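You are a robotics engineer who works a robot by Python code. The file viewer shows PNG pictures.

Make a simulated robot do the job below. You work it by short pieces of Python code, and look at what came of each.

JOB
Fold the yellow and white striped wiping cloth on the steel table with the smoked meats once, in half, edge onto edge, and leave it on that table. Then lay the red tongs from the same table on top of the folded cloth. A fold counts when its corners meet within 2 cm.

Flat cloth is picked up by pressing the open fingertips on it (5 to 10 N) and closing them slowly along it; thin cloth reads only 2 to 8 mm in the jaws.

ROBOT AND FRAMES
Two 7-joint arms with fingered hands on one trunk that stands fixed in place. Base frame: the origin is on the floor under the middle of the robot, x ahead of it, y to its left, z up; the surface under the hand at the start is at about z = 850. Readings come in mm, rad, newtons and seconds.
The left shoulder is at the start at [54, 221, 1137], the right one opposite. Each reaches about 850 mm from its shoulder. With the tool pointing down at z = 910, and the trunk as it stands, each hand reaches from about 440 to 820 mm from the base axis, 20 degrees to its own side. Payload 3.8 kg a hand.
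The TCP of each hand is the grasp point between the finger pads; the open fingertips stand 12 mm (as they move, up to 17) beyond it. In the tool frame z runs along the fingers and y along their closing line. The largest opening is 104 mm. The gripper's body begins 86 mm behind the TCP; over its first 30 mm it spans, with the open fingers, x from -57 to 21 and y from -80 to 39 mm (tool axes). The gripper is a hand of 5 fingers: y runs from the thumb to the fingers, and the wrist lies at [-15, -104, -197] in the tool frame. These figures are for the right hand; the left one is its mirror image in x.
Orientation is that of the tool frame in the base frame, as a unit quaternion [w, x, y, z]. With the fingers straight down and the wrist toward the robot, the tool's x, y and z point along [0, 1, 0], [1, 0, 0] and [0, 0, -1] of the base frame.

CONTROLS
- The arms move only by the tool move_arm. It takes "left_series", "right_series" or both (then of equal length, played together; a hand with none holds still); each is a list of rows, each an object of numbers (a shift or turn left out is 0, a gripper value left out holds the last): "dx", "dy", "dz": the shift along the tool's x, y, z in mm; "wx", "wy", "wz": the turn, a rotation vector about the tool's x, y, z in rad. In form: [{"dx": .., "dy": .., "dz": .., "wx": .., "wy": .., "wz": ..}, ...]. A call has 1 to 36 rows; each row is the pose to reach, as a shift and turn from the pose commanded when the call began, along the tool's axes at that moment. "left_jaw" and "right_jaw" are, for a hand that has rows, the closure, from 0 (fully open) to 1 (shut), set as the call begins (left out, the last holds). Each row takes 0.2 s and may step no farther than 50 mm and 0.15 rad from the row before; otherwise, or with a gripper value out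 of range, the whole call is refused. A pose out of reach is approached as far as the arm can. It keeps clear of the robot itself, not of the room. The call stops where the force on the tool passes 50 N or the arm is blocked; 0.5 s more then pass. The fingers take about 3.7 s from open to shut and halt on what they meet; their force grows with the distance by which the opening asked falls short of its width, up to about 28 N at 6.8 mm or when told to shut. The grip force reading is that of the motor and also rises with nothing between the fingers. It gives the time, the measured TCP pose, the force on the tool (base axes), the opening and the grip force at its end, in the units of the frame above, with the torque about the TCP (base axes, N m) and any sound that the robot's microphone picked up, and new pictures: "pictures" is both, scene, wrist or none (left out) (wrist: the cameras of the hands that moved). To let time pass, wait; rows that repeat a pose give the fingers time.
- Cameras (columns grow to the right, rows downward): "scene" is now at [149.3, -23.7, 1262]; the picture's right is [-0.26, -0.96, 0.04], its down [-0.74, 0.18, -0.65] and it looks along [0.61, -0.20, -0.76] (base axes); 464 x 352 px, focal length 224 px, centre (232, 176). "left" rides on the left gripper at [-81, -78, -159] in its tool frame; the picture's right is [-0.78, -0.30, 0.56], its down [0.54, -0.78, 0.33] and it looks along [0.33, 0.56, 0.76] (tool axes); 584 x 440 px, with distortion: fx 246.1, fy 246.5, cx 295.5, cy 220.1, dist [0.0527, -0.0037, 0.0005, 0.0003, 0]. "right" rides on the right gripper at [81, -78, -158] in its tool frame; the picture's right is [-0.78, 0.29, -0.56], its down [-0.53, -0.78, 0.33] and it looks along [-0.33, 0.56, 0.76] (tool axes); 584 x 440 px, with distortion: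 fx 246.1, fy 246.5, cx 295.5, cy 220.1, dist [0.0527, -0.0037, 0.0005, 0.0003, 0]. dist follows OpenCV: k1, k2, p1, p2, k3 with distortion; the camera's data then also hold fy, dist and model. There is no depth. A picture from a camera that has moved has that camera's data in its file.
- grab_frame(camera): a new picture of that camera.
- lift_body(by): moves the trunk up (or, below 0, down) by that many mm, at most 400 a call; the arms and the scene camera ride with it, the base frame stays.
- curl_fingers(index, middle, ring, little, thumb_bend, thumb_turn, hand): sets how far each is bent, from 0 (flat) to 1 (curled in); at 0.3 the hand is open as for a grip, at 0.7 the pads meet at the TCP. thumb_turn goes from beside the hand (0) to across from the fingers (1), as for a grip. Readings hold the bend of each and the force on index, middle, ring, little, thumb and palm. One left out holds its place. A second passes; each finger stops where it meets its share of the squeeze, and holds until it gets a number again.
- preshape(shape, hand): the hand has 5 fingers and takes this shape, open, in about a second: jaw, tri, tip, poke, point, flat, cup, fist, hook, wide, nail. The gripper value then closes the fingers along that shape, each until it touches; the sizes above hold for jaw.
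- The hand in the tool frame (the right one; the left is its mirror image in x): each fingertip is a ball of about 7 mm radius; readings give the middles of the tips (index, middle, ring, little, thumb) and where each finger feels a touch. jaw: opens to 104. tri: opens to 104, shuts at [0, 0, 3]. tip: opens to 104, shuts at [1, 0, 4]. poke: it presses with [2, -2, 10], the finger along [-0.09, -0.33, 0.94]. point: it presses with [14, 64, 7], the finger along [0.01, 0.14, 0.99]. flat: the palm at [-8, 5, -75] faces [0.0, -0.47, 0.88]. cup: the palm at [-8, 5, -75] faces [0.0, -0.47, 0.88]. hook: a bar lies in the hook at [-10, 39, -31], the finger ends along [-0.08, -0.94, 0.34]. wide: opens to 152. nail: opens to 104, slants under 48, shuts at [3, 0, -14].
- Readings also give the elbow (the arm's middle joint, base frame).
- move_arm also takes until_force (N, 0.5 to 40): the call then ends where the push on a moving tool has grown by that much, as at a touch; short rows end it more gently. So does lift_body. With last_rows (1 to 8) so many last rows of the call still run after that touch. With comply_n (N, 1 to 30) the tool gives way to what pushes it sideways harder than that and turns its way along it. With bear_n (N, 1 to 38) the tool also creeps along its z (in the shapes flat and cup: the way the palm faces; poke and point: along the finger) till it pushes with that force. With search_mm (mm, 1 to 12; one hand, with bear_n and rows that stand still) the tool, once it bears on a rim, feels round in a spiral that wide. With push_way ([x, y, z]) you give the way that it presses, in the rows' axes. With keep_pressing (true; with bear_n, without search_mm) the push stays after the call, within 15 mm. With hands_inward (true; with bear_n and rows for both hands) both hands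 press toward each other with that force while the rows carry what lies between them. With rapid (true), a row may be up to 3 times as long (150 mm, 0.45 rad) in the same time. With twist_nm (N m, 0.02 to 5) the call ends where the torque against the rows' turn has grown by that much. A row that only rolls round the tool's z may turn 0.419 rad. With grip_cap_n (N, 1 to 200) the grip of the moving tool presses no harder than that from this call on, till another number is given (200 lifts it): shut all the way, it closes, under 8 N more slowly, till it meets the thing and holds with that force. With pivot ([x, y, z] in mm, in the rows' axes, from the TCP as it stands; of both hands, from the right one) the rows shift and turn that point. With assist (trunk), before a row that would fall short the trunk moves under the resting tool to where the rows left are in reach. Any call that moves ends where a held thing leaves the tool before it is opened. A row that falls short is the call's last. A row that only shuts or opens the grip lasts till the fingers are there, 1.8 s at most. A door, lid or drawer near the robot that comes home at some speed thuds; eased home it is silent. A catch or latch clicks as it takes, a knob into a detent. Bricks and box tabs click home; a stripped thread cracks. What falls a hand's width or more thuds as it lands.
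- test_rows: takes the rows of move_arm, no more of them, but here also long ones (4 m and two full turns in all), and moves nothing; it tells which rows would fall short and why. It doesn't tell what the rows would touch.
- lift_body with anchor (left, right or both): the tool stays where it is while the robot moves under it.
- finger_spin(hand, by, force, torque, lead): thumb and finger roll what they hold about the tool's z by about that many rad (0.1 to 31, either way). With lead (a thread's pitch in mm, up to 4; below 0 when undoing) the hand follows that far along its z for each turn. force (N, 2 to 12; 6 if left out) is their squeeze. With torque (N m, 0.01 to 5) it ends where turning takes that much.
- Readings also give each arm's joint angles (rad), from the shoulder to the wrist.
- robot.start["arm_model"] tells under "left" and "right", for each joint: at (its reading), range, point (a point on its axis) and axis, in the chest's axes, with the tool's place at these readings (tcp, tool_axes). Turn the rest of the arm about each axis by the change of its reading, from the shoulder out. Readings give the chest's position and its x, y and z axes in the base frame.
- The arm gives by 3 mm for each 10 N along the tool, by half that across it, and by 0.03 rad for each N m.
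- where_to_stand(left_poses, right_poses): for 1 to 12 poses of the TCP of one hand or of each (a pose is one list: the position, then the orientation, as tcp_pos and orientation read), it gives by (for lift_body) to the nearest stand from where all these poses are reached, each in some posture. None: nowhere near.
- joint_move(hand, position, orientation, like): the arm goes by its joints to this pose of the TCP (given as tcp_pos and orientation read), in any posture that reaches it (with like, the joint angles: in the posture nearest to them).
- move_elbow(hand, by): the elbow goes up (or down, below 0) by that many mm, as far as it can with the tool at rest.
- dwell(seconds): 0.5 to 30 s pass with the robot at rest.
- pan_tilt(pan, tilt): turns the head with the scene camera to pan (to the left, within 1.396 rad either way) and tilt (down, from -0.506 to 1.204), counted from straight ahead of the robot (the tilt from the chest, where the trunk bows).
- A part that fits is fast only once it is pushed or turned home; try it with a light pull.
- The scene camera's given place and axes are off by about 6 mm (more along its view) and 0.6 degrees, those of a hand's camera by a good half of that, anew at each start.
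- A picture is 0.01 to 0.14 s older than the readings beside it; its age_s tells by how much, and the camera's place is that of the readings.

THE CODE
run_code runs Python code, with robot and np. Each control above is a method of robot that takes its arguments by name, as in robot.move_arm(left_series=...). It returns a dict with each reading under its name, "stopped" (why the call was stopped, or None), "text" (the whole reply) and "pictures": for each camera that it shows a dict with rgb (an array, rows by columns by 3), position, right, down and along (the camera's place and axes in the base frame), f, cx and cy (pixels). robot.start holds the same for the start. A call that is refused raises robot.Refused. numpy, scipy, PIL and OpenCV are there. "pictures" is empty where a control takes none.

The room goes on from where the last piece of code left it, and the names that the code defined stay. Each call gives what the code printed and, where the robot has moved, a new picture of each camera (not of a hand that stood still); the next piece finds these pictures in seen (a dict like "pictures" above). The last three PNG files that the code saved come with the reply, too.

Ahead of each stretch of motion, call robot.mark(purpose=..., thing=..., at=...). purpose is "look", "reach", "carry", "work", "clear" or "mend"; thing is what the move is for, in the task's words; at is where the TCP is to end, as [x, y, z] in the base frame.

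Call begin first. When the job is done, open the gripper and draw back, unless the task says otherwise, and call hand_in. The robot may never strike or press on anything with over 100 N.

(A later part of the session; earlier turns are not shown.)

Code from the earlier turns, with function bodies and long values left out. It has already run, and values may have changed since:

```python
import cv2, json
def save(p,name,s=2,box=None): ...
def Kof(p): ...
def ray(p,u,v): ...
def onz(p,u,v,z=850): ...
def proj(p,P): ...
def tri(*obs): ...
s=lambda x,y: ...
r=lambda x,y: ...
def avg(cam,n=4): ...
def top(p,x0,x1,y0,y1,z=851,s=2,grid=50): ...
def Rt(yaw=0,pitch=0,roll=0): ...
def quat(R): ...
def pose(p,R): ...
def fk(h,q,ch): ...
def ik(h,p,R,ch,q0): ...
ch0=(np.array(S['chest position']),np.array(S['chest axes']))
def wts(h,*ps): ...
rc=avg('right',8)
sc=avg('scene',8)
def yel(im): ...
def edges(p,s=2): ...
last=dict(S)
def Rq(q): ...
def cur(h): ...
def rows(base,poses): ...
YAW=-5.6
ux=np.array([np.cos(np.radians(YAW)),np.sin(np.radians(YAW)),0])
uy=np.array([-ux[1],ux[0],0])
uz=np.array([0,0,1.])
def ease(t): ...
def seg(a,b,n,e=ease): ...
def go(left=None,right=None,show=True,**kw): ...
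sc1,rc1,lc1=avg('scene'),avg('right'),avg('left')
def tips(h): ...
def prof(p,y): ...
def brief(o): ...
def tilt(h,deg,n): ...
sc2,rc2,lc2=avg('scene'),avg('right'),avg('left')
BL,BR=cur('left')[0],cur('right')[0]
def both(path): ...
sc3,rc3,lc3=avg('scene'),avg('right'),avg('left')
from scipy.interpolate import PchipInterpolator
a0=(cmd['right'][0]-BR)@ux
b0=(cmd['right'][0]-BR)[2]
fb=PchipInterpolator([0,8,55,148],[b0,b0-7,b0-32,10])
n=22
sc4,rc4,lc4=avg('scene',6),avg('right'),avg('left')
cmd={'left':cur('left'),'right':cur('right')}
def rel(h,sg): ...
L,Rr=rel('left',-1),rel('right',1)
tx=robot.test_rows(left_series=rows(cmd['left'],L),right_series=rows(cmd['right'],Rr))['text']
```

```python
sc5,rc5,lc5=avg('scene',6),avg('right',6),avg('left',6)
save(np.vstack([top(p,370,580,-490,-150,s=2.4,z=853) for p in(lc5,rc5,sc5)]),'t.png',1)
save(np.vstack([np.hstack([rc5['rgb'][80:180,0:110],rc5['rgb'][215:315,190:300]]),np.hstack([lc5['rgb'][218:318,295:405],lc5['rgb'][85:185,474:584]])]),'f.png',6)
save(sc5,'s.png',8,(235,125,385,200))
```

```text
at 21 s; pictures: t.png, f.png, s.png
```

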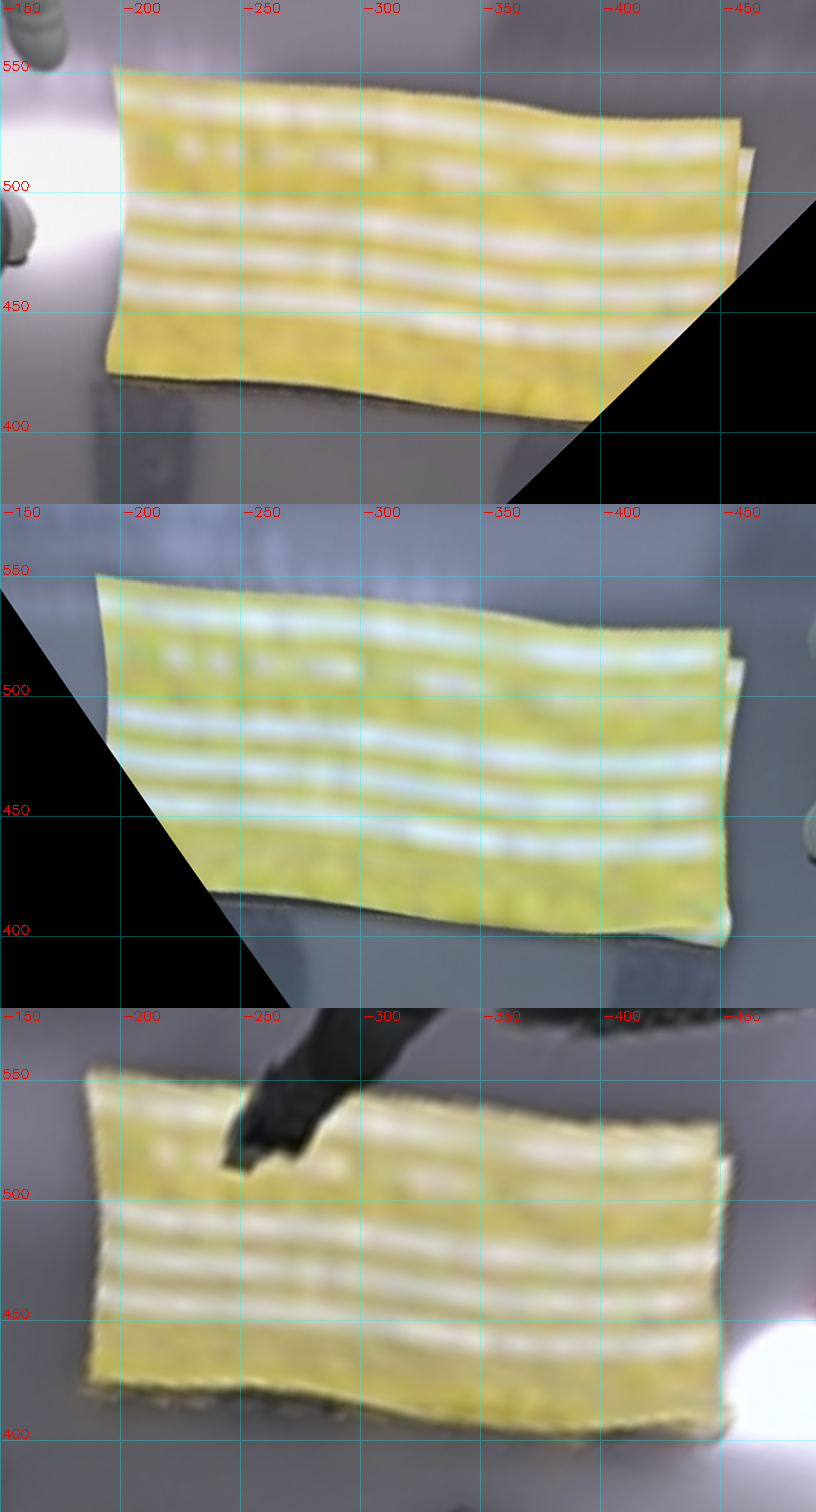

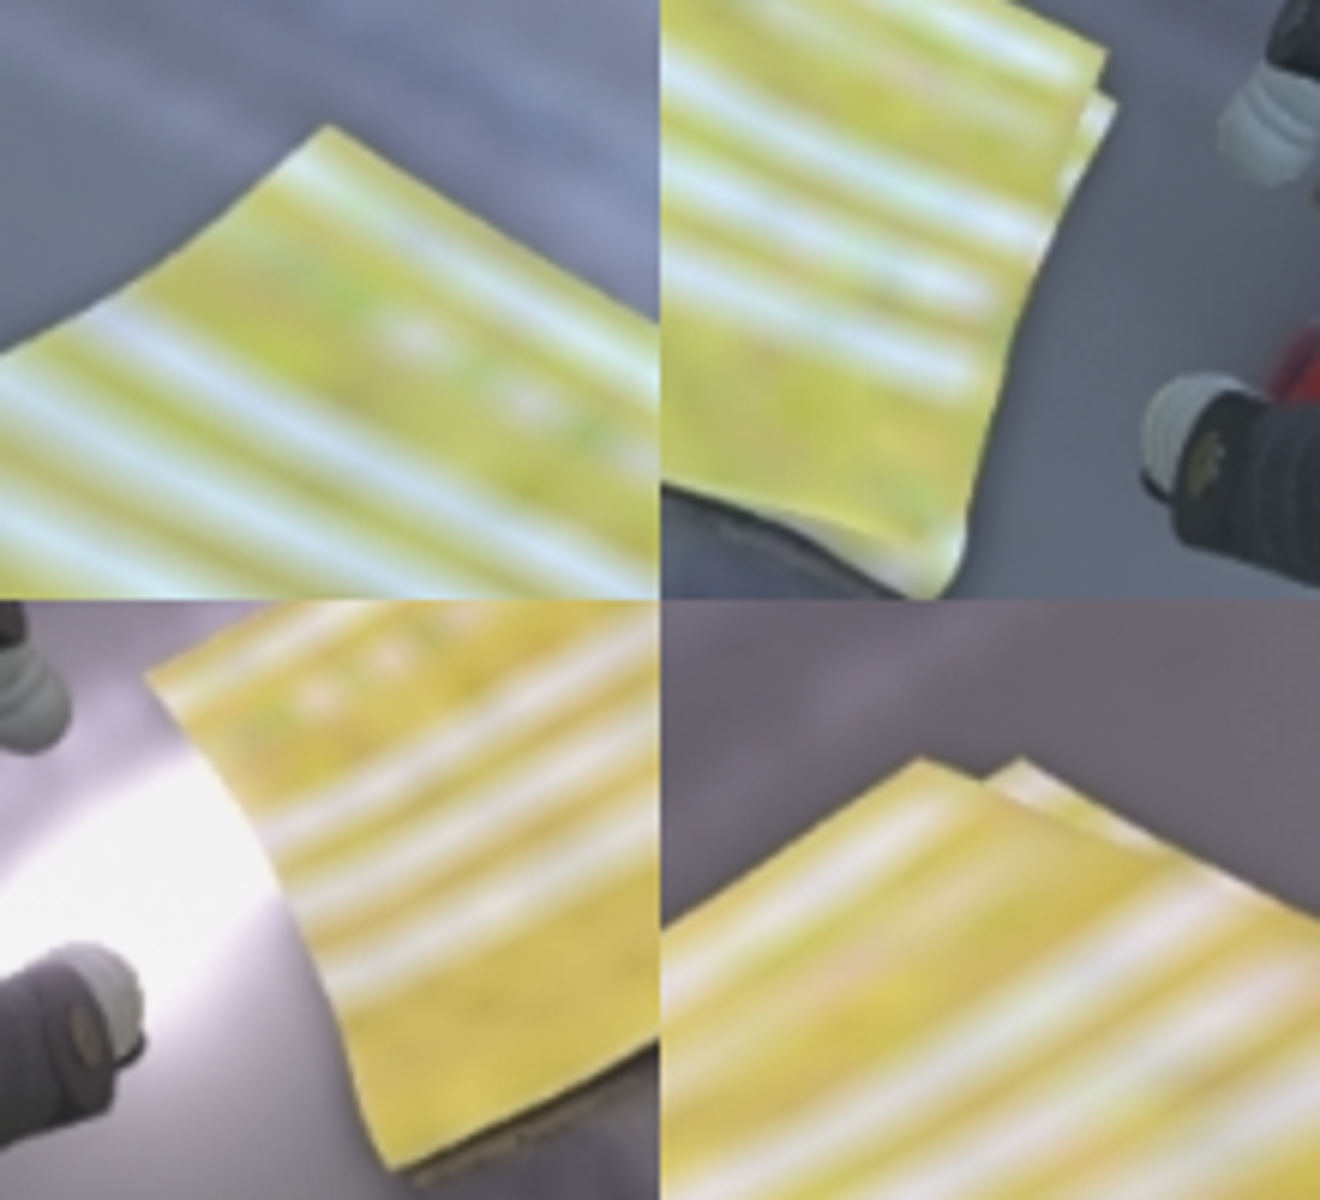

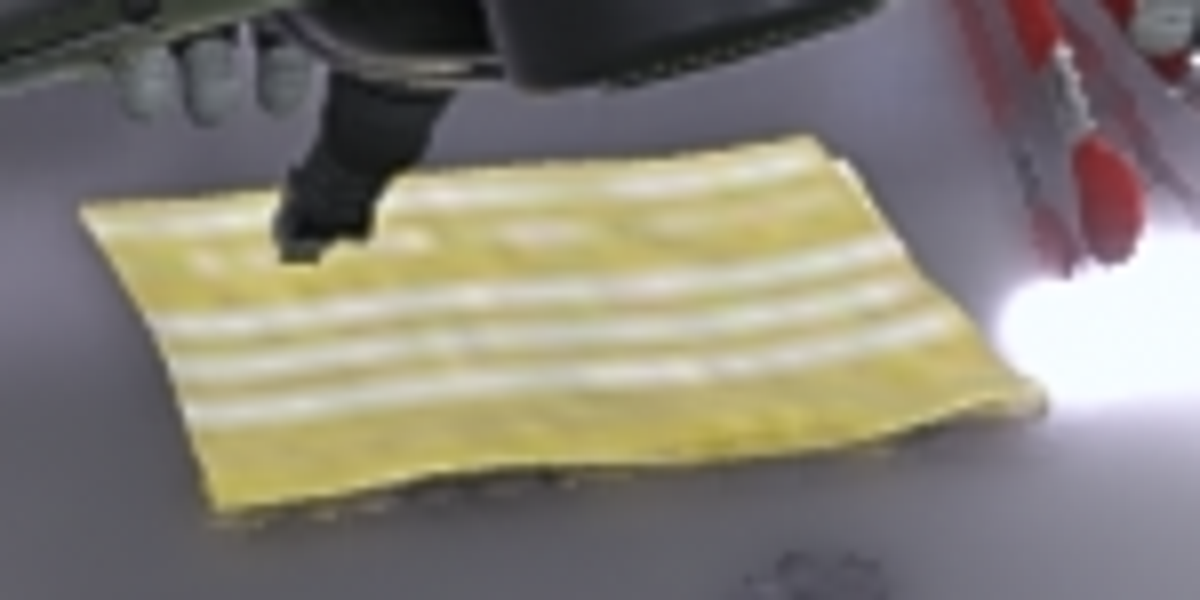

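```python
save(np.vstack([top(p,430,580,-490,-150,s=3,z=854) for p in(rc4,rc5)]),'t.png',1)
TL=[(rc5,328/6,80+124/6),(rc4,166/4.5,50+123/4.5),(lc5,295+143/6,218+78/6)]
print('top left',tri(*TL[:2]),tri(*TL))
print('top right',tri((lc5,474+(921-660)/6,85+157/6),(lc4,384+635/4.5,70+92/4.5)),tri((rc5,190+(1110-660)/6,215+50/6),(lc5,474+(921-660)/6,85+157/6)))
print('bot right',tri((lc5,474+(1023-660)/6,85+157/6),(lc4,384+725/4.5,70+66/4.5)),tri((rc5,190+(1119-660)/6,215+102/6),(lc5,474+(1023-660)/6,85+157/6)))
save(np.hstack([top(p,400,740,-680,-480,s=2,z=866) for p in(sc,rc,rc1,rc3)]),'g.png',1)
save(np.hstack([rc2['rgb'][170:430,320:470],rc1['rgb'][170:430,290:440],rc3['rgb'][180:440,250:400]]),'h.png',3.5)
```

```text
top left (array([ 551.1, -188.4,  852.4]), [0.8, 0.8]) (array([ 546.7, -193.6,  856.5]), [1.5, 3.6, 4.1])
top right (array([ 528.5, -458.9,  855.1]), [1.9, 1.9]) (array([ 523.5, -452.1,  861. ]), [1.0, 1.0])
bot right (array([ 516.6, -464.8,  854.8]), [1.4, 1.4]) (array([ 510.8, -457.5,  861.7]), [1.2, 1.2])
at 21 s; pictures: t.png, g.png, h.png
```

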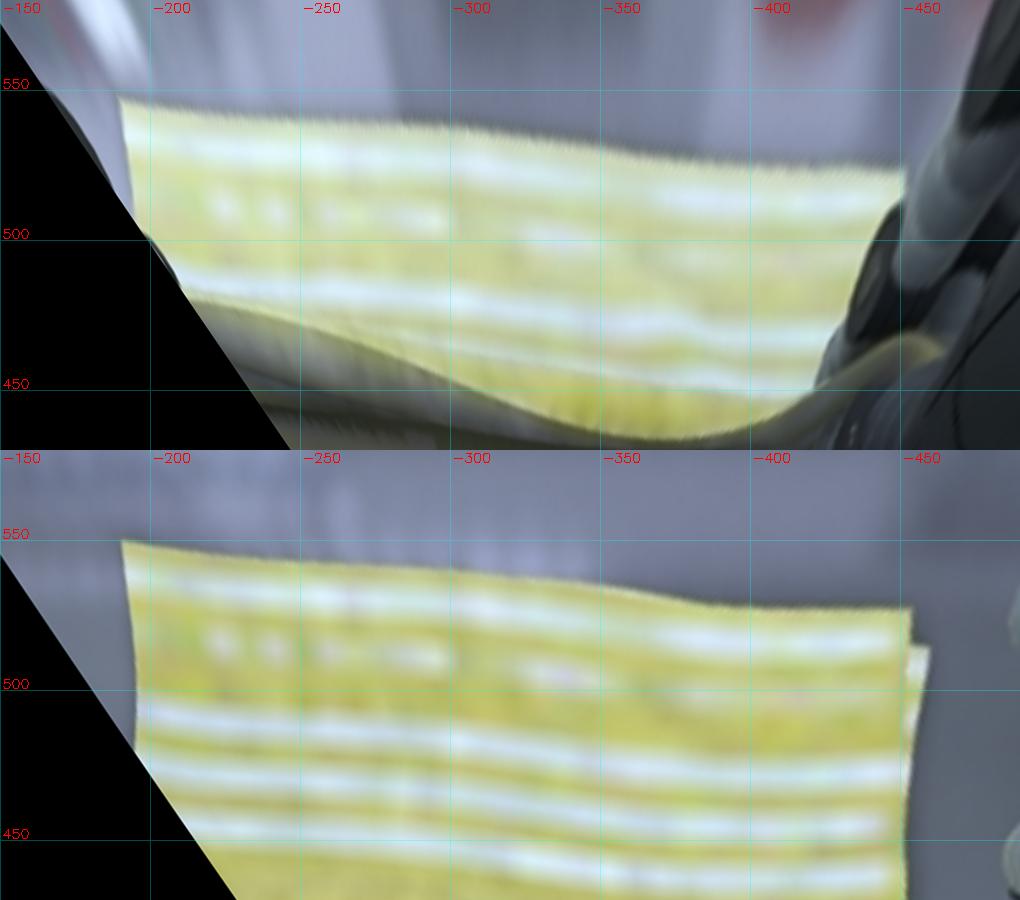

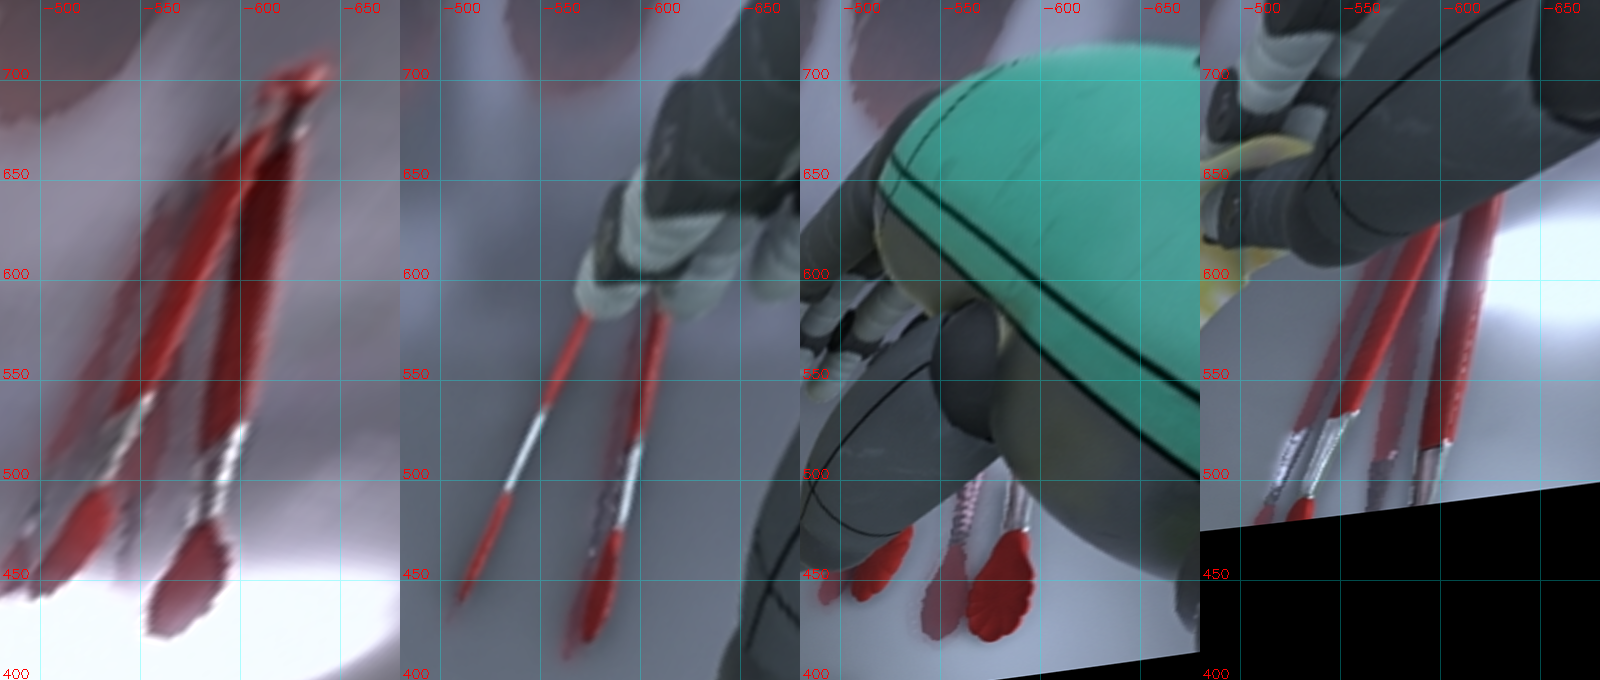

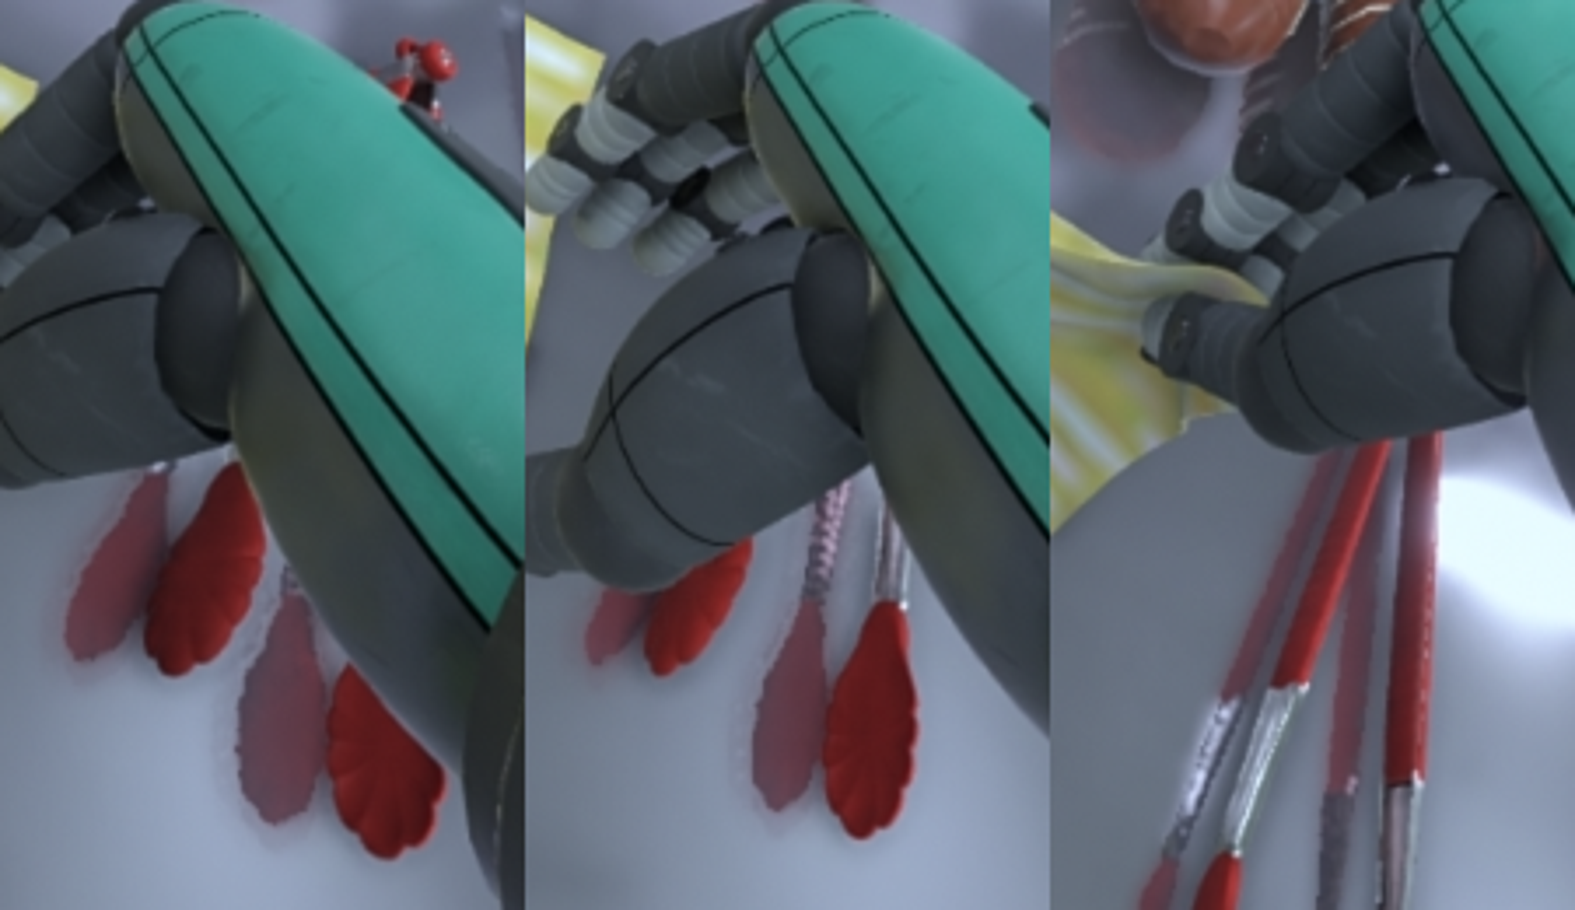

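```python
cmd={'left':cur('left'),'right':cur('right')}
TY=-107.5; G=np.array([572,-589.,866])
for roll in(5,9,13):
    RG=Rt(TY,0,roll)
    Rr=seg(cmd['right'],(G+55*uz,RG),19)+[(G+25*uz,RG),(G,RG),(G+50*uz,RG)]+seg((G+50*uz,RG),(np.array([478,-320,916.]),Rt(YAW,0,roll)),8)+[(np.array([478,-320,870.]),Rt(YAW,0,roll))]
    print(roll,robot.test_rows(right_series=rows(cmd['right'],Rr))['text'][:600])
    q=np.array(last['right_joint angles'])
    for i,(p,R) in enumerate(Rr):
        q,e=ik('right',p,R,ch0,q)
        if i in(9,18,20,30): print(i,round(e,1),q.round(2).tolist(),fk('right',q,ch0)[2][3])
L=seg(cmd['left'],(np.array([450,70,1000.]),Rt(-40,-15,0)),19)
print(robot.test_rows(left_series=rows(cmd['left'],L))['text'][:300])
```

```text
5 every row is in reach
right fingertips at the last pose, as now bent (base frame): [[499.0, -316.0, 868.0], [497.0, -333.0, 867.0], [496.0, -349.0, 869.0], [496.0, -366.0, 880.0], [457.0, -317.0, 868.0]]
9 0.0 [-0.56, 1.59, 0.69, 1.87, 0.88, -1.33, 1.5] [  85.8 -512.6 1140.5]
18 0.0 [-1.08, 2.28, 0.81, 0.93, 1.41, -1.43, 1.96] [ 254.9 -428.7 1185.9]
20 0.0 [-1.13, 2.37, 0.59, 0.89, 1.58, -1.27, 2.01] [ 271.4 -413.6 1176.3]
30 0.0 [-0.47, 1.7, 0.35, 2.15, 0.98, -0.8, 1.06] [ 103.8 -509.2 1160.4]
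9 every row is in reach
right fingertips at the last pose, as now bent (base frame): [[499.0, -316.0, 869.0], [497.0, -332.0, 866.0], [496.0, -349.0, 867.0], [496.0, -366.0, 877.0], [457.0, -317.0, 868.0]]
9 0.0 [-0.53, 1.54, 0.67, 1.9, 0.84, -1.31, 1.51] [  77.9 -513.3 1131.3]
18 0.0 [-1.03, 2.23, 0.78, 1.04, 1.36, -1.39, 2.06] [ 241.9 -439.4 1191.2]
20 0.0 [-1.13, 2.27, 0.71, 1.0, 1.41, -1.28, 2.12] [ 254.4 -431.7 1173.6]
30 0.0 [-0.69, 1.61, 0.59, 2.14, 1.04, -0.79, 0.97] [  90.  -512.1 1137.7]
13 every row is in reach
right fingertips at the last pose, as now bent (base frame): [[499.0, -315.0, 869.0], [498.0, -332.0, 865.0], [496.0, -348.0, 866.0], [496.0, -367.0, 874.0], [457.0, -317.0, 868.0]]
9 0.0 [-0.5, 1.5, 0.65, 1.92, 0.8, -1.3, 1.52] [  70.1 -513.5 1121.1]
18 0.0 [-0.99, 2.18, 0.74, 1.14, 1.31, -1.35, 2.15] [ 229.8 -448.4 1194.9]
20 0.0 [-1.11, 2.21, 0.74, 1.1, 1.31, -1.26, 2.21] [ 241.6 -443.2 1174.3]
30 0.0 [-0.75, 1.57, 0.66, 2.12, 1.1, -0.75, 0.91] [  81.1 -513.  1129.8]
every row is in reach
left fingertips at the last pose, as now bent (base frame): [[460.0, 51.0, 1005.0], [471.0, 64.0, 1005.0], [482.0, 77.0, 1009.0], [490.0, 89.0, 1022.0], [433.0, 82.0, 995.0]]
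at 21 s; pictures: scene
```

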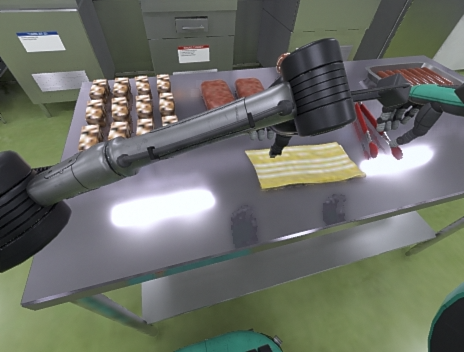

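```python
RG=Rt(TY,0,6)
Rr=seg(cmd['right'],(G+50*uz,RG),19)
L=seg(cmd['left'],(np.array([450,90,1000.]),Rt(-40,-15,0)),19)
robot.mark(purpose='reach',thing='red tongs',at=[572,-589,866])
o=go(L,Rr,left_jaw=0,right_jaw=.3,show=False); brief(o); print(o['left_elbow'],o['right_elbow'],o['right_joint angles']); print(tips('right'))
rc6=avg('right')
im=top(rc6,400,740,-700,-460,s=3,z=866)
for t in tips('right'): cv2.circle(im,(int((-460-t[1])*3),int((740-t[0])*3)),21,(0,255,0),1)
save(im,'t.png',1)
```

```text
t 25.3 stopped None
left tcp_pos=[448.6, 88.1, 1003.1] ft_force=[0.6, -0.1, 0.7] wrist_torque=[0.0, 0.01, -0.04] gripper_width=96.0 grasp_force=0.1 finger forces=[0.0, 0.0, 0.0, 0.1, 0.0, 0.1]
right tcp_pos=[571.6, -589.3, 916.2] ft_force=[0.4, -0.2, 0.5] wrist_torque=[0.0, 0.01, 0.03] gripper_width=70.3 grasp_force=0.0 finger forces=[0.1, 0.0, 0.0, 0.0, 0.0, 0.0]
[190.5, 479.0, 1090.0] [252.5, -429.3, 1189.7] [-1.052, 2.29, 0.728, 0.955, 1.447, -1.398, 1.993]
[[ 564.5 -632.1  913.2]
 [ 548.3 -627.9  911.2]
 [ 532.5 -623.5  913.6]
 [ 517.  -619.3  924.6]
 [ 585.6 -547.4  913.1]]
at 26 s; pictures: scene, right, left, t.png
```

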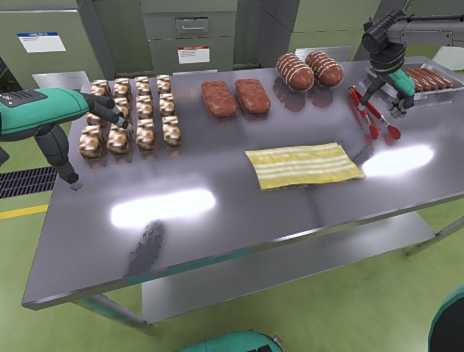

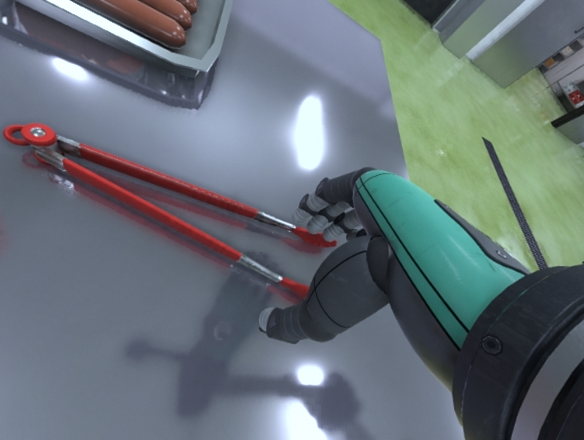

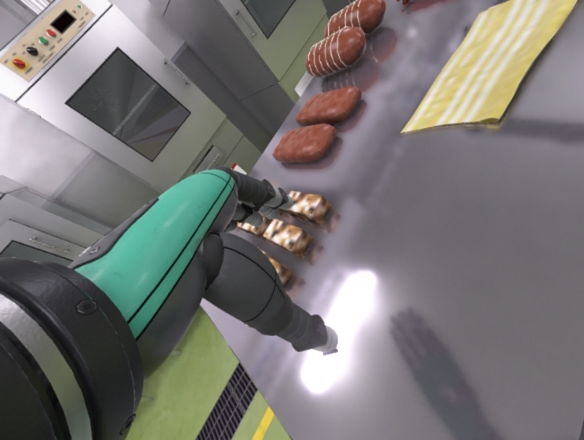

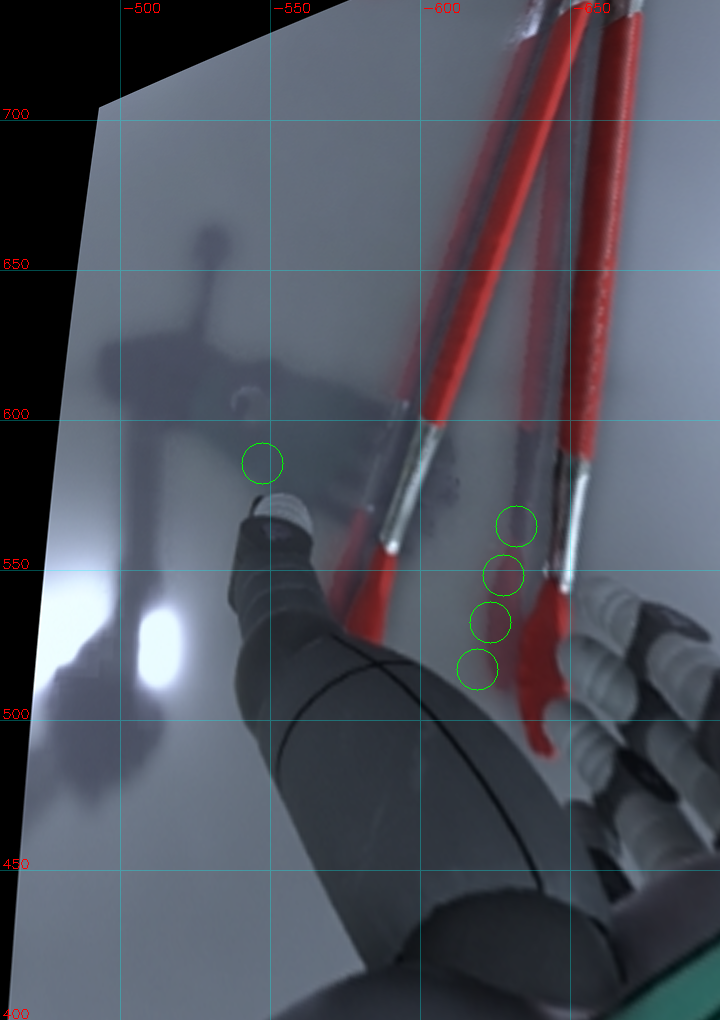

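```python
print(o['text'])
sc6,rc6,lc6=avg('scene',6),avg('right'),avg('left')
save(np.vstack([sc['rgb'][40:210,60:464],sc6['rgb'][40:210,60:464]]),'s.png',3)
save(np.hstack([top(p,460,830,-800,-520,s=2.4,z=866) for p in(rc6,sc6)]),'t.png',1)
save(np.vstack([rc6['rgb'][100:310,0:350],lc6['rgb'][0:150,234:584]]),'r.png',3.5)
```

```text
t: 25.3
left_tcp_pos: [448.6, 88.1, 1003.1]
left_orientation: [0.116, 0.897, 0.422, 0.055]
left_ft_force: [0.6, -0.1, 0.7]
left_wrist_torque: [0.0, 0.01, -0.04]
left_gripper_width: 96.0
left_grasp_force: 0.1
left_shape: jaw
left_bend: [0.31, 0.3, 0.3, 0.3, 0.35, 0.97]
left_finger forces: [0.0, 0.0, 0.0, 0.1, 0.0, 0.1]
left_fingertips: [[-5.5, 58.0, 3.3], [12.2, 59.2, 3.4], [28.0, 60.7, -0.6], [43.1, 57.8, -19.4], [0.4, -58.2, 1.3]]
left_joint angles: [1.272, 1.147, -0.993, 2.367, 1.122, -1.012, 0.55]
left_elbow: [190.5, 479.0, 1090.0]
right_tcp_pos: [571.6, -589.3, 916.2]
right_orientation: [0.008, 0.987, -0.154, 0.05]
right_ft_force: [0.4, -0.2, 0.5]
right_wrist_torque: [0.0, 0.01, 0.03]
right_gripper_width: 70.3
right_grasp_force: 0.0
right_shape: jaw
right_bend: [0.42, 0.42, 0.42, 0.42, 0.44, 0.99]
right_finger forces: [0.1, 0.0, 0.0, 0.0, 0.0, 0.0]
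right_fingertips: [[5.9, 42.9, 3.6], [-10.9, 43.9, 3.9], [-26.9, 44.5, -0.1], [-41.8, 45.2, -12.7], [0.2, -44.2, 3.1]]
right_joint angles: [-1.052, 2.29, 0.728, 0.955, 1.447, -1.398, 1.993]
right_elbow: [252.5, -429.3, 1189.7]
left joints allow a turn about the tool's z of: [3.491, -2.269]
right joints allow a turn about the tool's z of: [0.175, -2.443]
trunk travel left (down, up): [-216.0, 241.0]
chest position: [14.3, 0.3, 1142.9]
chest axes: [[0.9884, 0.0, -0.1518], [0.0, 1.0, 0.0], [0.1518, 0.0, 0.9884]]
head pan, tilt: [-0.269, 0.721]
at 29 s; pictures: s.png, t.png, r.png
```

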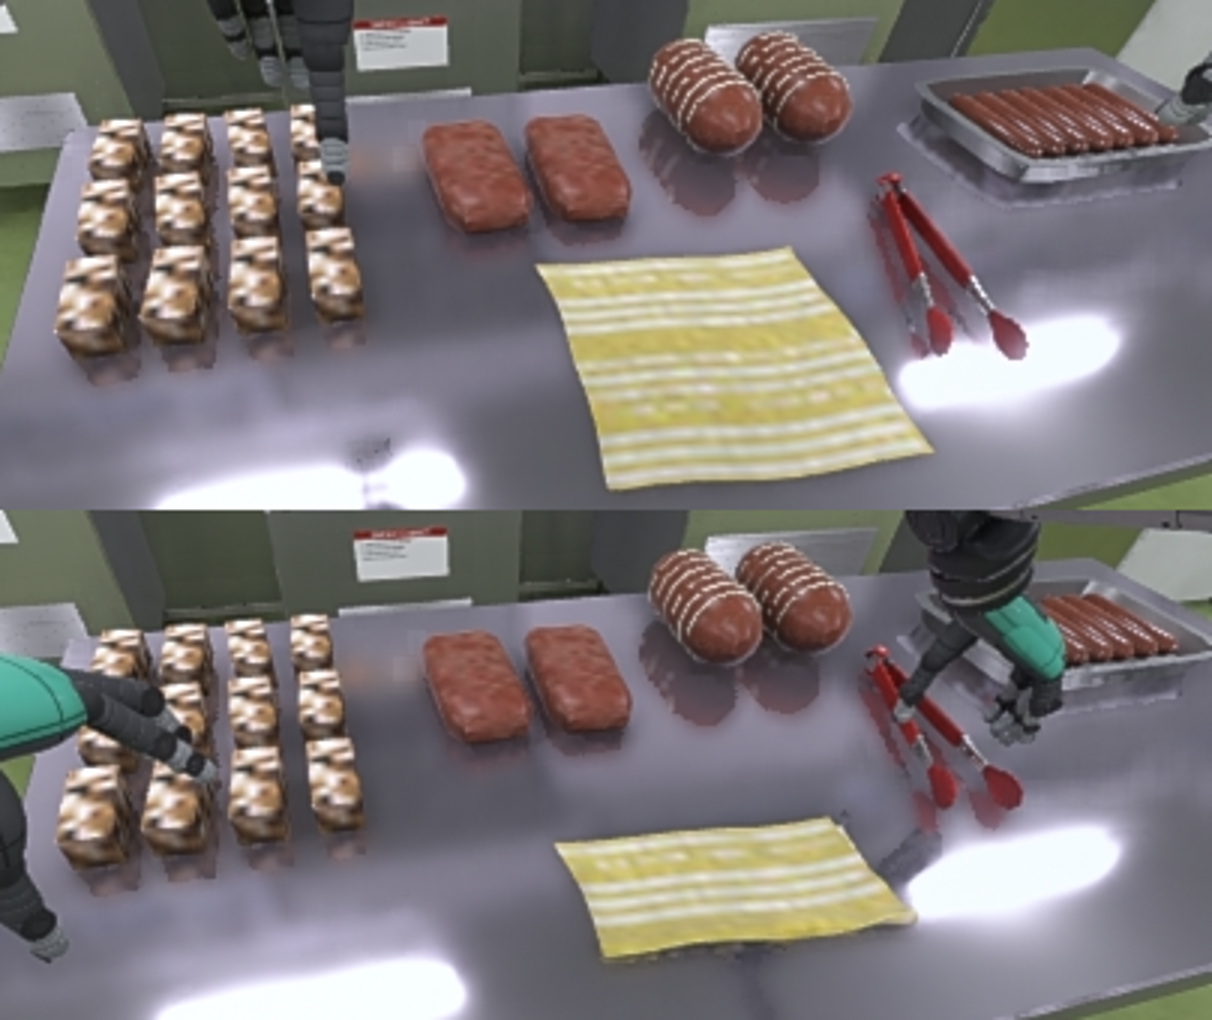

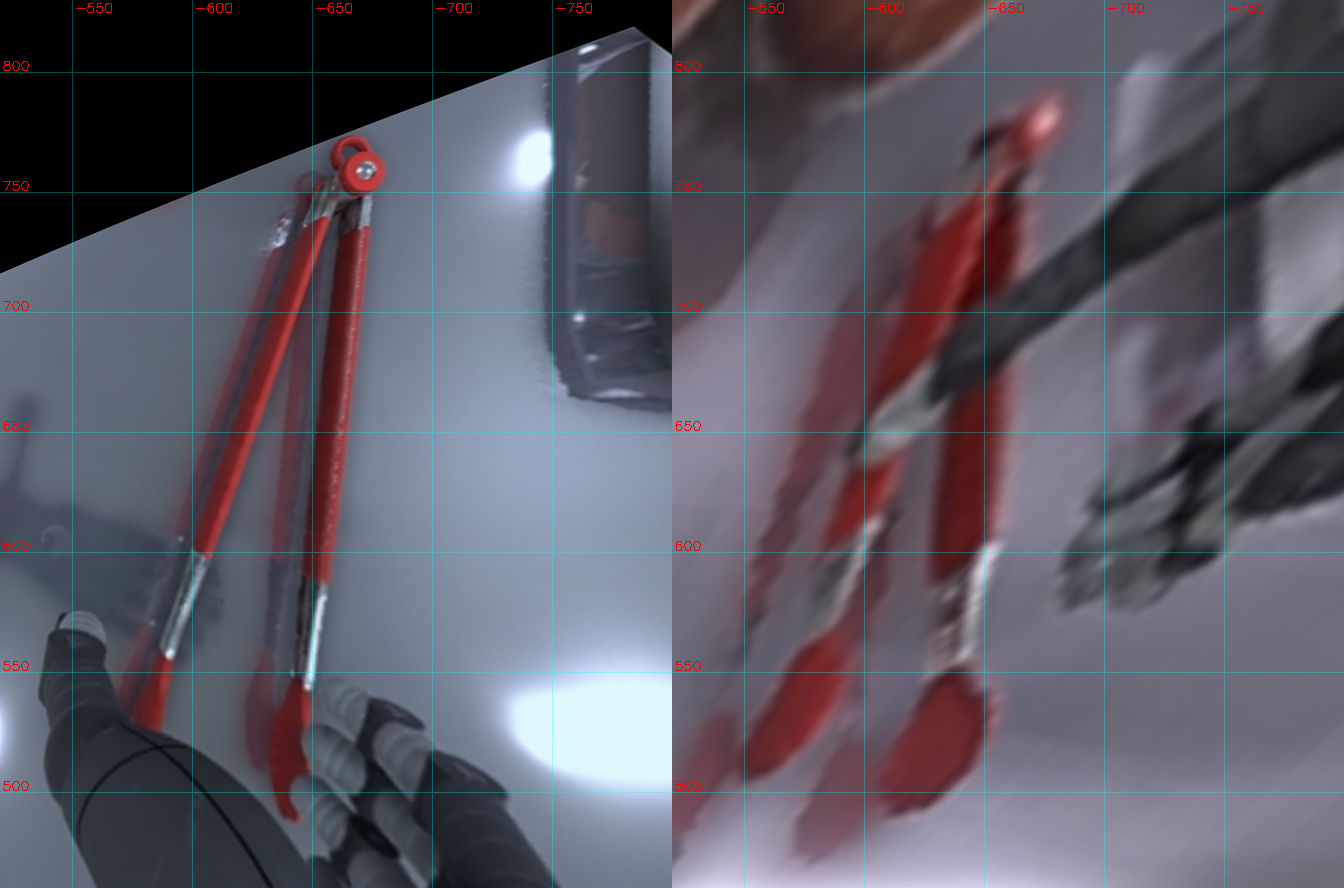

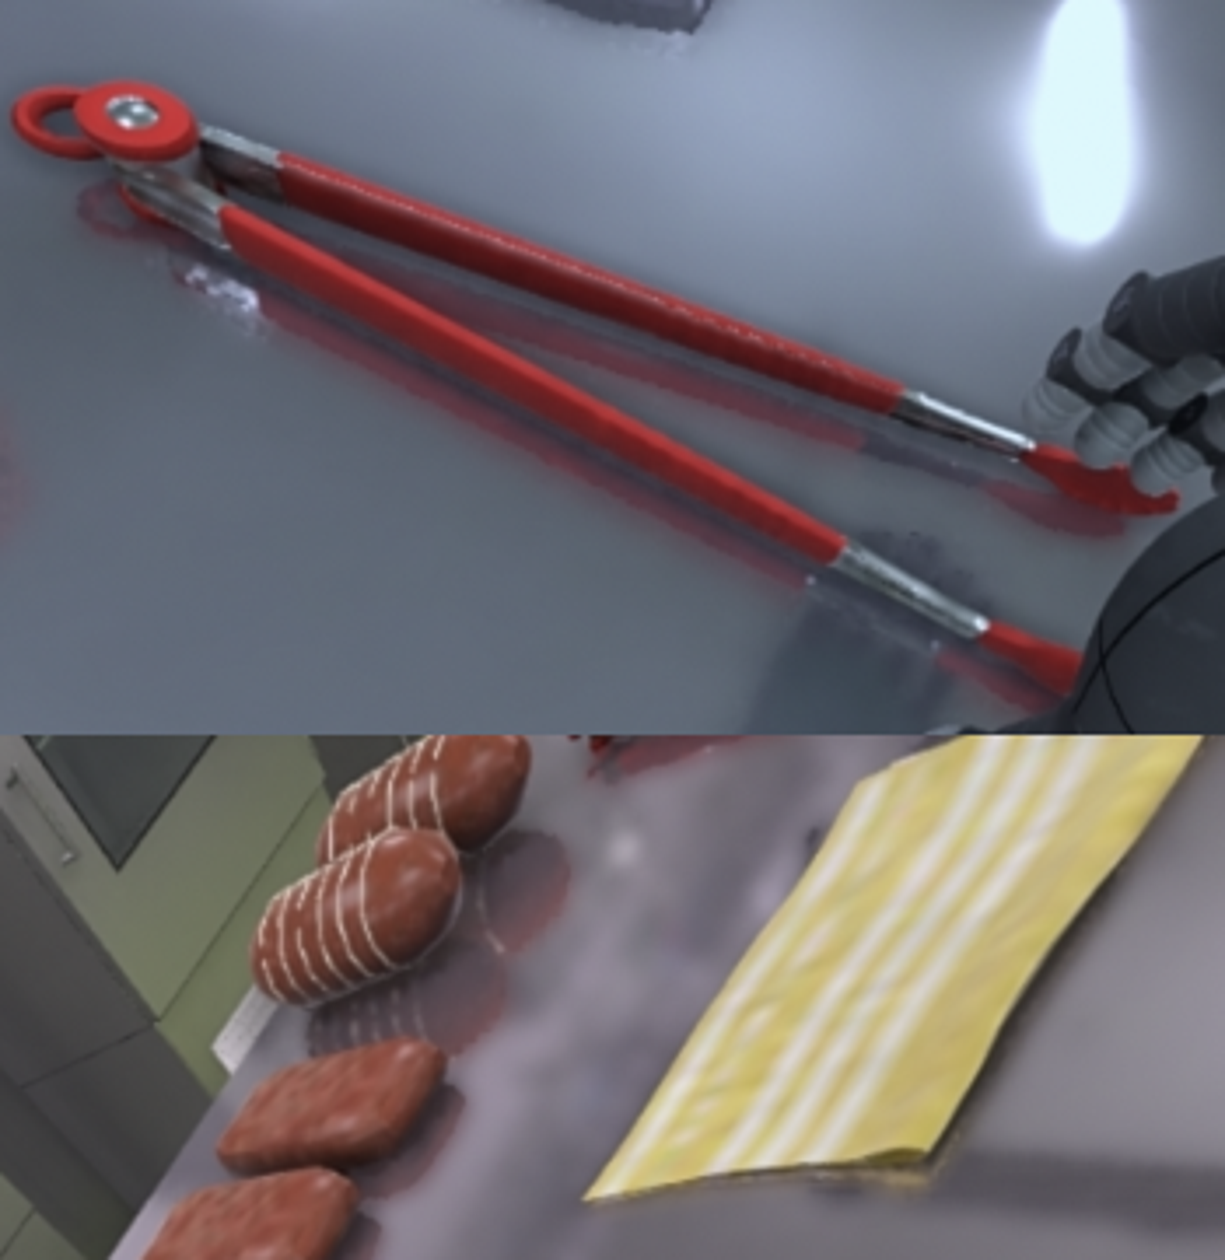

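```python
cmd={'left':cur('left'),'right':cur('right')}
TY=-102.8; G=np.array([641,-638.,869])
for roll,pit in((6,0),(12,0),(16,0),(20,0),(24,0),(28,0),(16,-5),(20,-5),(24,-5)):
    RG=Rt(TY,pit,roll)
    Rr=seg(cmd['right'],(G+42*uz,RG),5)+[(G+20*uz,RG),(G,RG)]
    q=np.array(last['right_joint angles'])
    for p,R in Rr: q,e=ik('right',p,R,ch0,q)
    print(roll,pit,robot.test_rows(right_series=rows(cmd['right'],Rr))['text'][:500].replace('\n',' | '),'||',wts('right',(G,RG)),round(e,1),q.round(2).tolist())
```

```text
6 0 right hand would fall short: row 3, 4, 5, 6, 7 (row 3: joint 1, 2 at its end (1 is at the shoulder); short by 13.0 mm and 0.017 rad; the last pose is in reach with the trunk moved by -100.0 mm; with assist the robot looks for a place from which the rows are in reach) | right fingertips at the last pose, as now bent (base frame): [[637.0, -681.0, 867.0], [620.0, -679.0, 865.0], [604.0, -675.0, 867.0], [588.0, -672.0, 878.0], [650.0, -595.0, 867.0]] || by: None 44.9 [-1.13, 2.55, 0.16, 0.68, 2.06, -0.98, 1.79]
12 0 right hand would fall short: row 4, 5, 6, 7 (row 4: joint 1, 2 at its end (1 is at the shoulder); short by 20.0 mm and 0.035 rad; the last pose is in reach with the trunk moved by -50.0 mm; with assist the robot looks for a place from which the rows are in reach) | right fingertips at the last pose, as now bent (base frame): [[637.0, -681.0, 867.0], [621.0, -679.0, 864.0], [604.0, -675.0, 864.0], [587.0, -672.0, 874.0], [650.0, -595.0, 867.0]] || by: -200.0 30.9 [-1.13, 2.55, 0.13, 0.7, 2.05, -0.91, 1.87]
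16 0 right hand would fall short: row 4, 5, 6, 7 (row 4: joint 1, 2 at its end (1 is at the shoulder); short by 5.0 mm and 0.0 rad; the last pose is in reach with the trunk moved by -150.0 mm; with assist the robot looks for a place from which the rows are in reach) | right fingertips at the last pose, as now bent (base frame): [[637.0, -682.0, 868.0], [621.0, -679.0, 863.0], [605.0, -675.0, 862.0], [587.0, -672.0, 871.0], [651.0, -595.0, 867.0]] || by: -200.0 22.1 [-1.13, 2.55, 0.12, 0.72, 2.04, -0.85, 1.93]
20 0 right hand would fall short: row 6, 7 (row 6: joint 1, 2 at its end (1 is at the shoulder); short by 12.0 mm and 0.0 rad; another posture of the arm reaches the last pose; with assist the robot looks for a place from which the rows are in reach) | right fingertips at the last pose, as now bent (base frame): [[637.0, -682.0, 868.0], [621.0, -679.0, 862.0], [605.0, -675.0, 861.0], [587.0, -672.0, 868.0], [651.0, -595.0, 867.0]] || by: -200.0 13.8 [-1.13, 2.55, 0.1, 0.74, 2.01, -0.8, 2.01]
24 0 every row is in reach | right fingertips at the last pose, as now bent (base frame): [[637.0, -682.0, 869.0], [622.0, -679.0, 862.0], [606.0, -675.0, 859.0], [587.0, -672.0, 865.0], [651.0, -595.0, 867.0]] || by: -200.0 6.1 [-1.13, 2.55, 0.08, 0.76, 1.98, -0.74, 2.1]
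28 0 every row is in reach | right fingertips at the last pose, as now bent (base frame): [[637.0, -682.0, 869.0], [623.0, -679.0, 861.0], [607.0, -676.0, 857.0], [588.0, -672.0, 862.0], [651.0, -595.0, 867.0]] || by: -200.0 0.0 [-1.13, 2.5, 0.17, 0.8, 1.79, -0.72, 2.23]
16 -5 right hand would fall short: row 4, 5, 6, 7 (row 4: joint 1, 2 at its end (1 is at the shoulder); short by 5.0 mm and 0.0 rad; another posture of the arm reaches the last pose; with assist the robot looks for a place from which the rows are in reach) | right fingertips at the last pose, as now bent (base frame): [[637.0, -682.0, 871.0], [621.0, -679.0, 867.0], [605.0, -676.0, 866.0], [587.0, -672.0, 875.0], [650.0, -596.0, 863.0]] || by: -200.0 22.8 [-1.13, 2.55, 0.16, 0.76, 1.86, -0.88, 2.04]
20 -5 right hand would fall short: row 6, 7 (row 6: joint 1, 2 at its end (1 is at the shoulder); short by 12.0 mm and 0.0 rad; another posture of the arm reaches the last pose; with assist the robot looks for a place from which the rows are in reach) | right fingertips at the last pose, as now bent (base frame): [[637.0, -682.0, 872.0], [621.0, -679.0, 866.0], [605.0, -676.0, 865.0], [587.0, -672.0, 872.0], [651.0, -596.0, 863.0]] || by: -200.0 14.8 [-1.13, 2.55, 0.14, 0.78, 1.83, -0.83, 2.12]
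24 -5 right hand would fall short: row 7 (row 7: joint 1, 2 at its end (1 is at the shoulder); short by 6.0 mm and 0.0 rad; another posture of the arm reaches the last pose; with assist the robot looks for a place from which the rows are in reach) | right fingertips at the last pose, as now bent (base frame): [[637.0, -682.0, 872.0], [622.0, -680.0, 866.0], [606.0, -676.0, 863.0], [587.0, -673.0, 869.0], [651.0, -596.0, 863.0]] || by: -200.0 7.3 [-1.13, 2.55, 0.13, 0.8, 1.78, -0.78, 2.22]
at 35 s; pictures: scene
```

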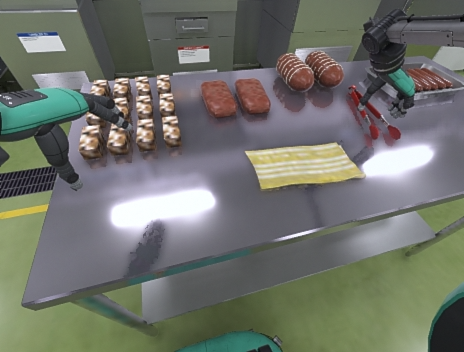

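```python
for gx in(636,630):
  G=np.array([gx,-627-(gx-593)*.227,870])
  for yw in(-100,-97):
    for roll in(14,16,18,20):
        RG=Rt(yw,0,roll)
        Rr=seg(cmd['right'],(G+42*uz,RG),5)+[(G+20*uz,RG),(G,RG)]
        print(gx,yw,roll,robot.test_rows(right_series=rows(cmd['right'],Rr))['text'].split('\n')[0][:130])
```

```text
636 -100 14 right hand would fall short: row 5, 6, 7 (row 5: joint 1, 2 at its end (1 is at the shoulder); short by 9.0 mm and 0.017 rad; anot
636 -100 16 right hand would fall short: row 6, 7 (row 6: joint 1, 2 at its end (1 is at the shoulder); short by 18.0 mm and 0.0 rad; another 
636 -100 18 right hand would fall short: row 7 (row 7: joint 1, 2 at its end (1 is at the shoulder); short by 19.0 mm and 0.0 rad; another pos
636 -100 20 right hand would fall short: row 7 (row 7: joint 1, 2 at its end (1 is at the shoulder); short by 4.0 mm and 0.0 rad; another post
636 -97 14 right hand would fall short: row 6, 7 (row 6: joint 1, 2 at its end (1 is at the shoulder); short by 22.0 mm and 0.0 rad; another 
636 -97 16 right hand would fall short: row 7 (row 7: joint 1, 2 at its end (1 is at the shoulder); short by 21.0 mm and 0.0 rad; another pos
636 -97 18 right hand would fall short: row 7 (row 7: joint 1, 2 at its end (1 is at the shoulder); short by 7.0 mm and 0.0 rad; another post
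636 -97 20 every row is in reach
630 -100 14 right hand would fall short: row 6, 7 (row 6: joint 1, 2 at its end (1 is at the shoulder); short by 12.0 mm and 0.0 rad; another 
630 -100 16 right hand would fall short: row 7 (row 7: joint 1, 2 at its end (1 is at the shoulder); short by 17.0 mm and 0.0 rad; another pos
630 -100 18 every row is in reach
630 -100 20 every row is in reach
630 -97 14 right hand would fall short: row 7 (row 7: joint 1, 2 at its end (1 is at the shoulder); short by 20.0 mm and 0.0 rad; another pos
630 -97 16 right hand would fall short: row 7 (row 7: joint 1, 2 at its end (1 is at the shoulder); short by 5.0 mm and 0.0 rad; another post
630 -97 18 every row is in reach
630 -97 20 every row is in reach
at 38 s; pictures: scene
```

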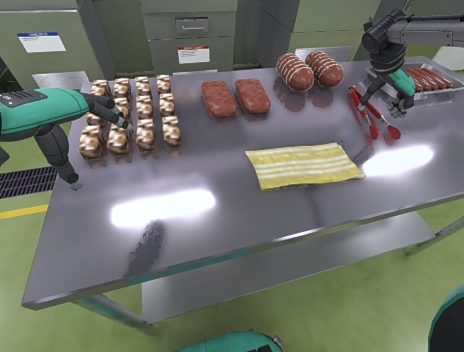

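```python
G=np.array([632,-636.,870]); RG=Rt(-99,0,20)
Rr=seg(cmd['right'],(G+45*uz,RG),6)+[(G+36*uz,RG),(G+28*uz,RG)]
tx=robot.test_rows(right_series=rows(cmd['right'],Rr+[(G,RG)]))['text'];print(tx)
if tx.startswith('every'):
    robot.mark(purpose='reach',thing='red tongs',at=[632,-636,870])
    o=go(None,Rr,show=False); brief(o); print(o['right_joint angles']); print(tips('right'))
    rc7=avg('right',2)
    im=top(rc7,480,800,-740,-540,s=3,z=866)
    for t in tips('right'): cv2.circle(im,(int((-540-t[1])*3),int((800-t[0])*3)),21,(0,255,0),1)
    save(im,'t.png',1)
```

```text
every row is in reach
right fingertips at the last pose, as now bent (base frame): [[631.0, -680.0, 869.0], [615.0, -678.0, 863.0], [599.0, -676.0, 862.0], [581.0, -674.0, 869.0], [639.0, -593.0, 868.0]]
t 42.3 stopped None
left tcp_pos=[449.1, 88.1, 1002.7] ft_force=[0.2, 0.6, 0.1] wrist_torque=[0.01, 0.02, 0.03] gripper_width=96.0 grasp_force=0.0 finger forces=[0.0, 0.0, 0.0, 0.1, 0.0, 0.1]
right tcp_pos=[631.6, -636.0, 899.2] ft_force=[0.7, 0.2, 0.1] wrist_torque=[-0.03, -0.01, -0.01] gripper_width=70.3 grasp_force=0.0 finger forces=[0.0, 0.0, 0.0, 0.0, 0.0, 0.0]
[-1.171, 2.314, 0.7, 0.773, 1.449, -0.998, 1.953]
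[[ 631.6 -679.4  897.8]
 [ 616.  -678.   891.8]
 [ 599.7 -676.   890.1]
 [ 581.5 -673.9  896.8]
 [ 639.7 -592.5  896.4]]
at 43 s; pictures: scene, right, t.png
```

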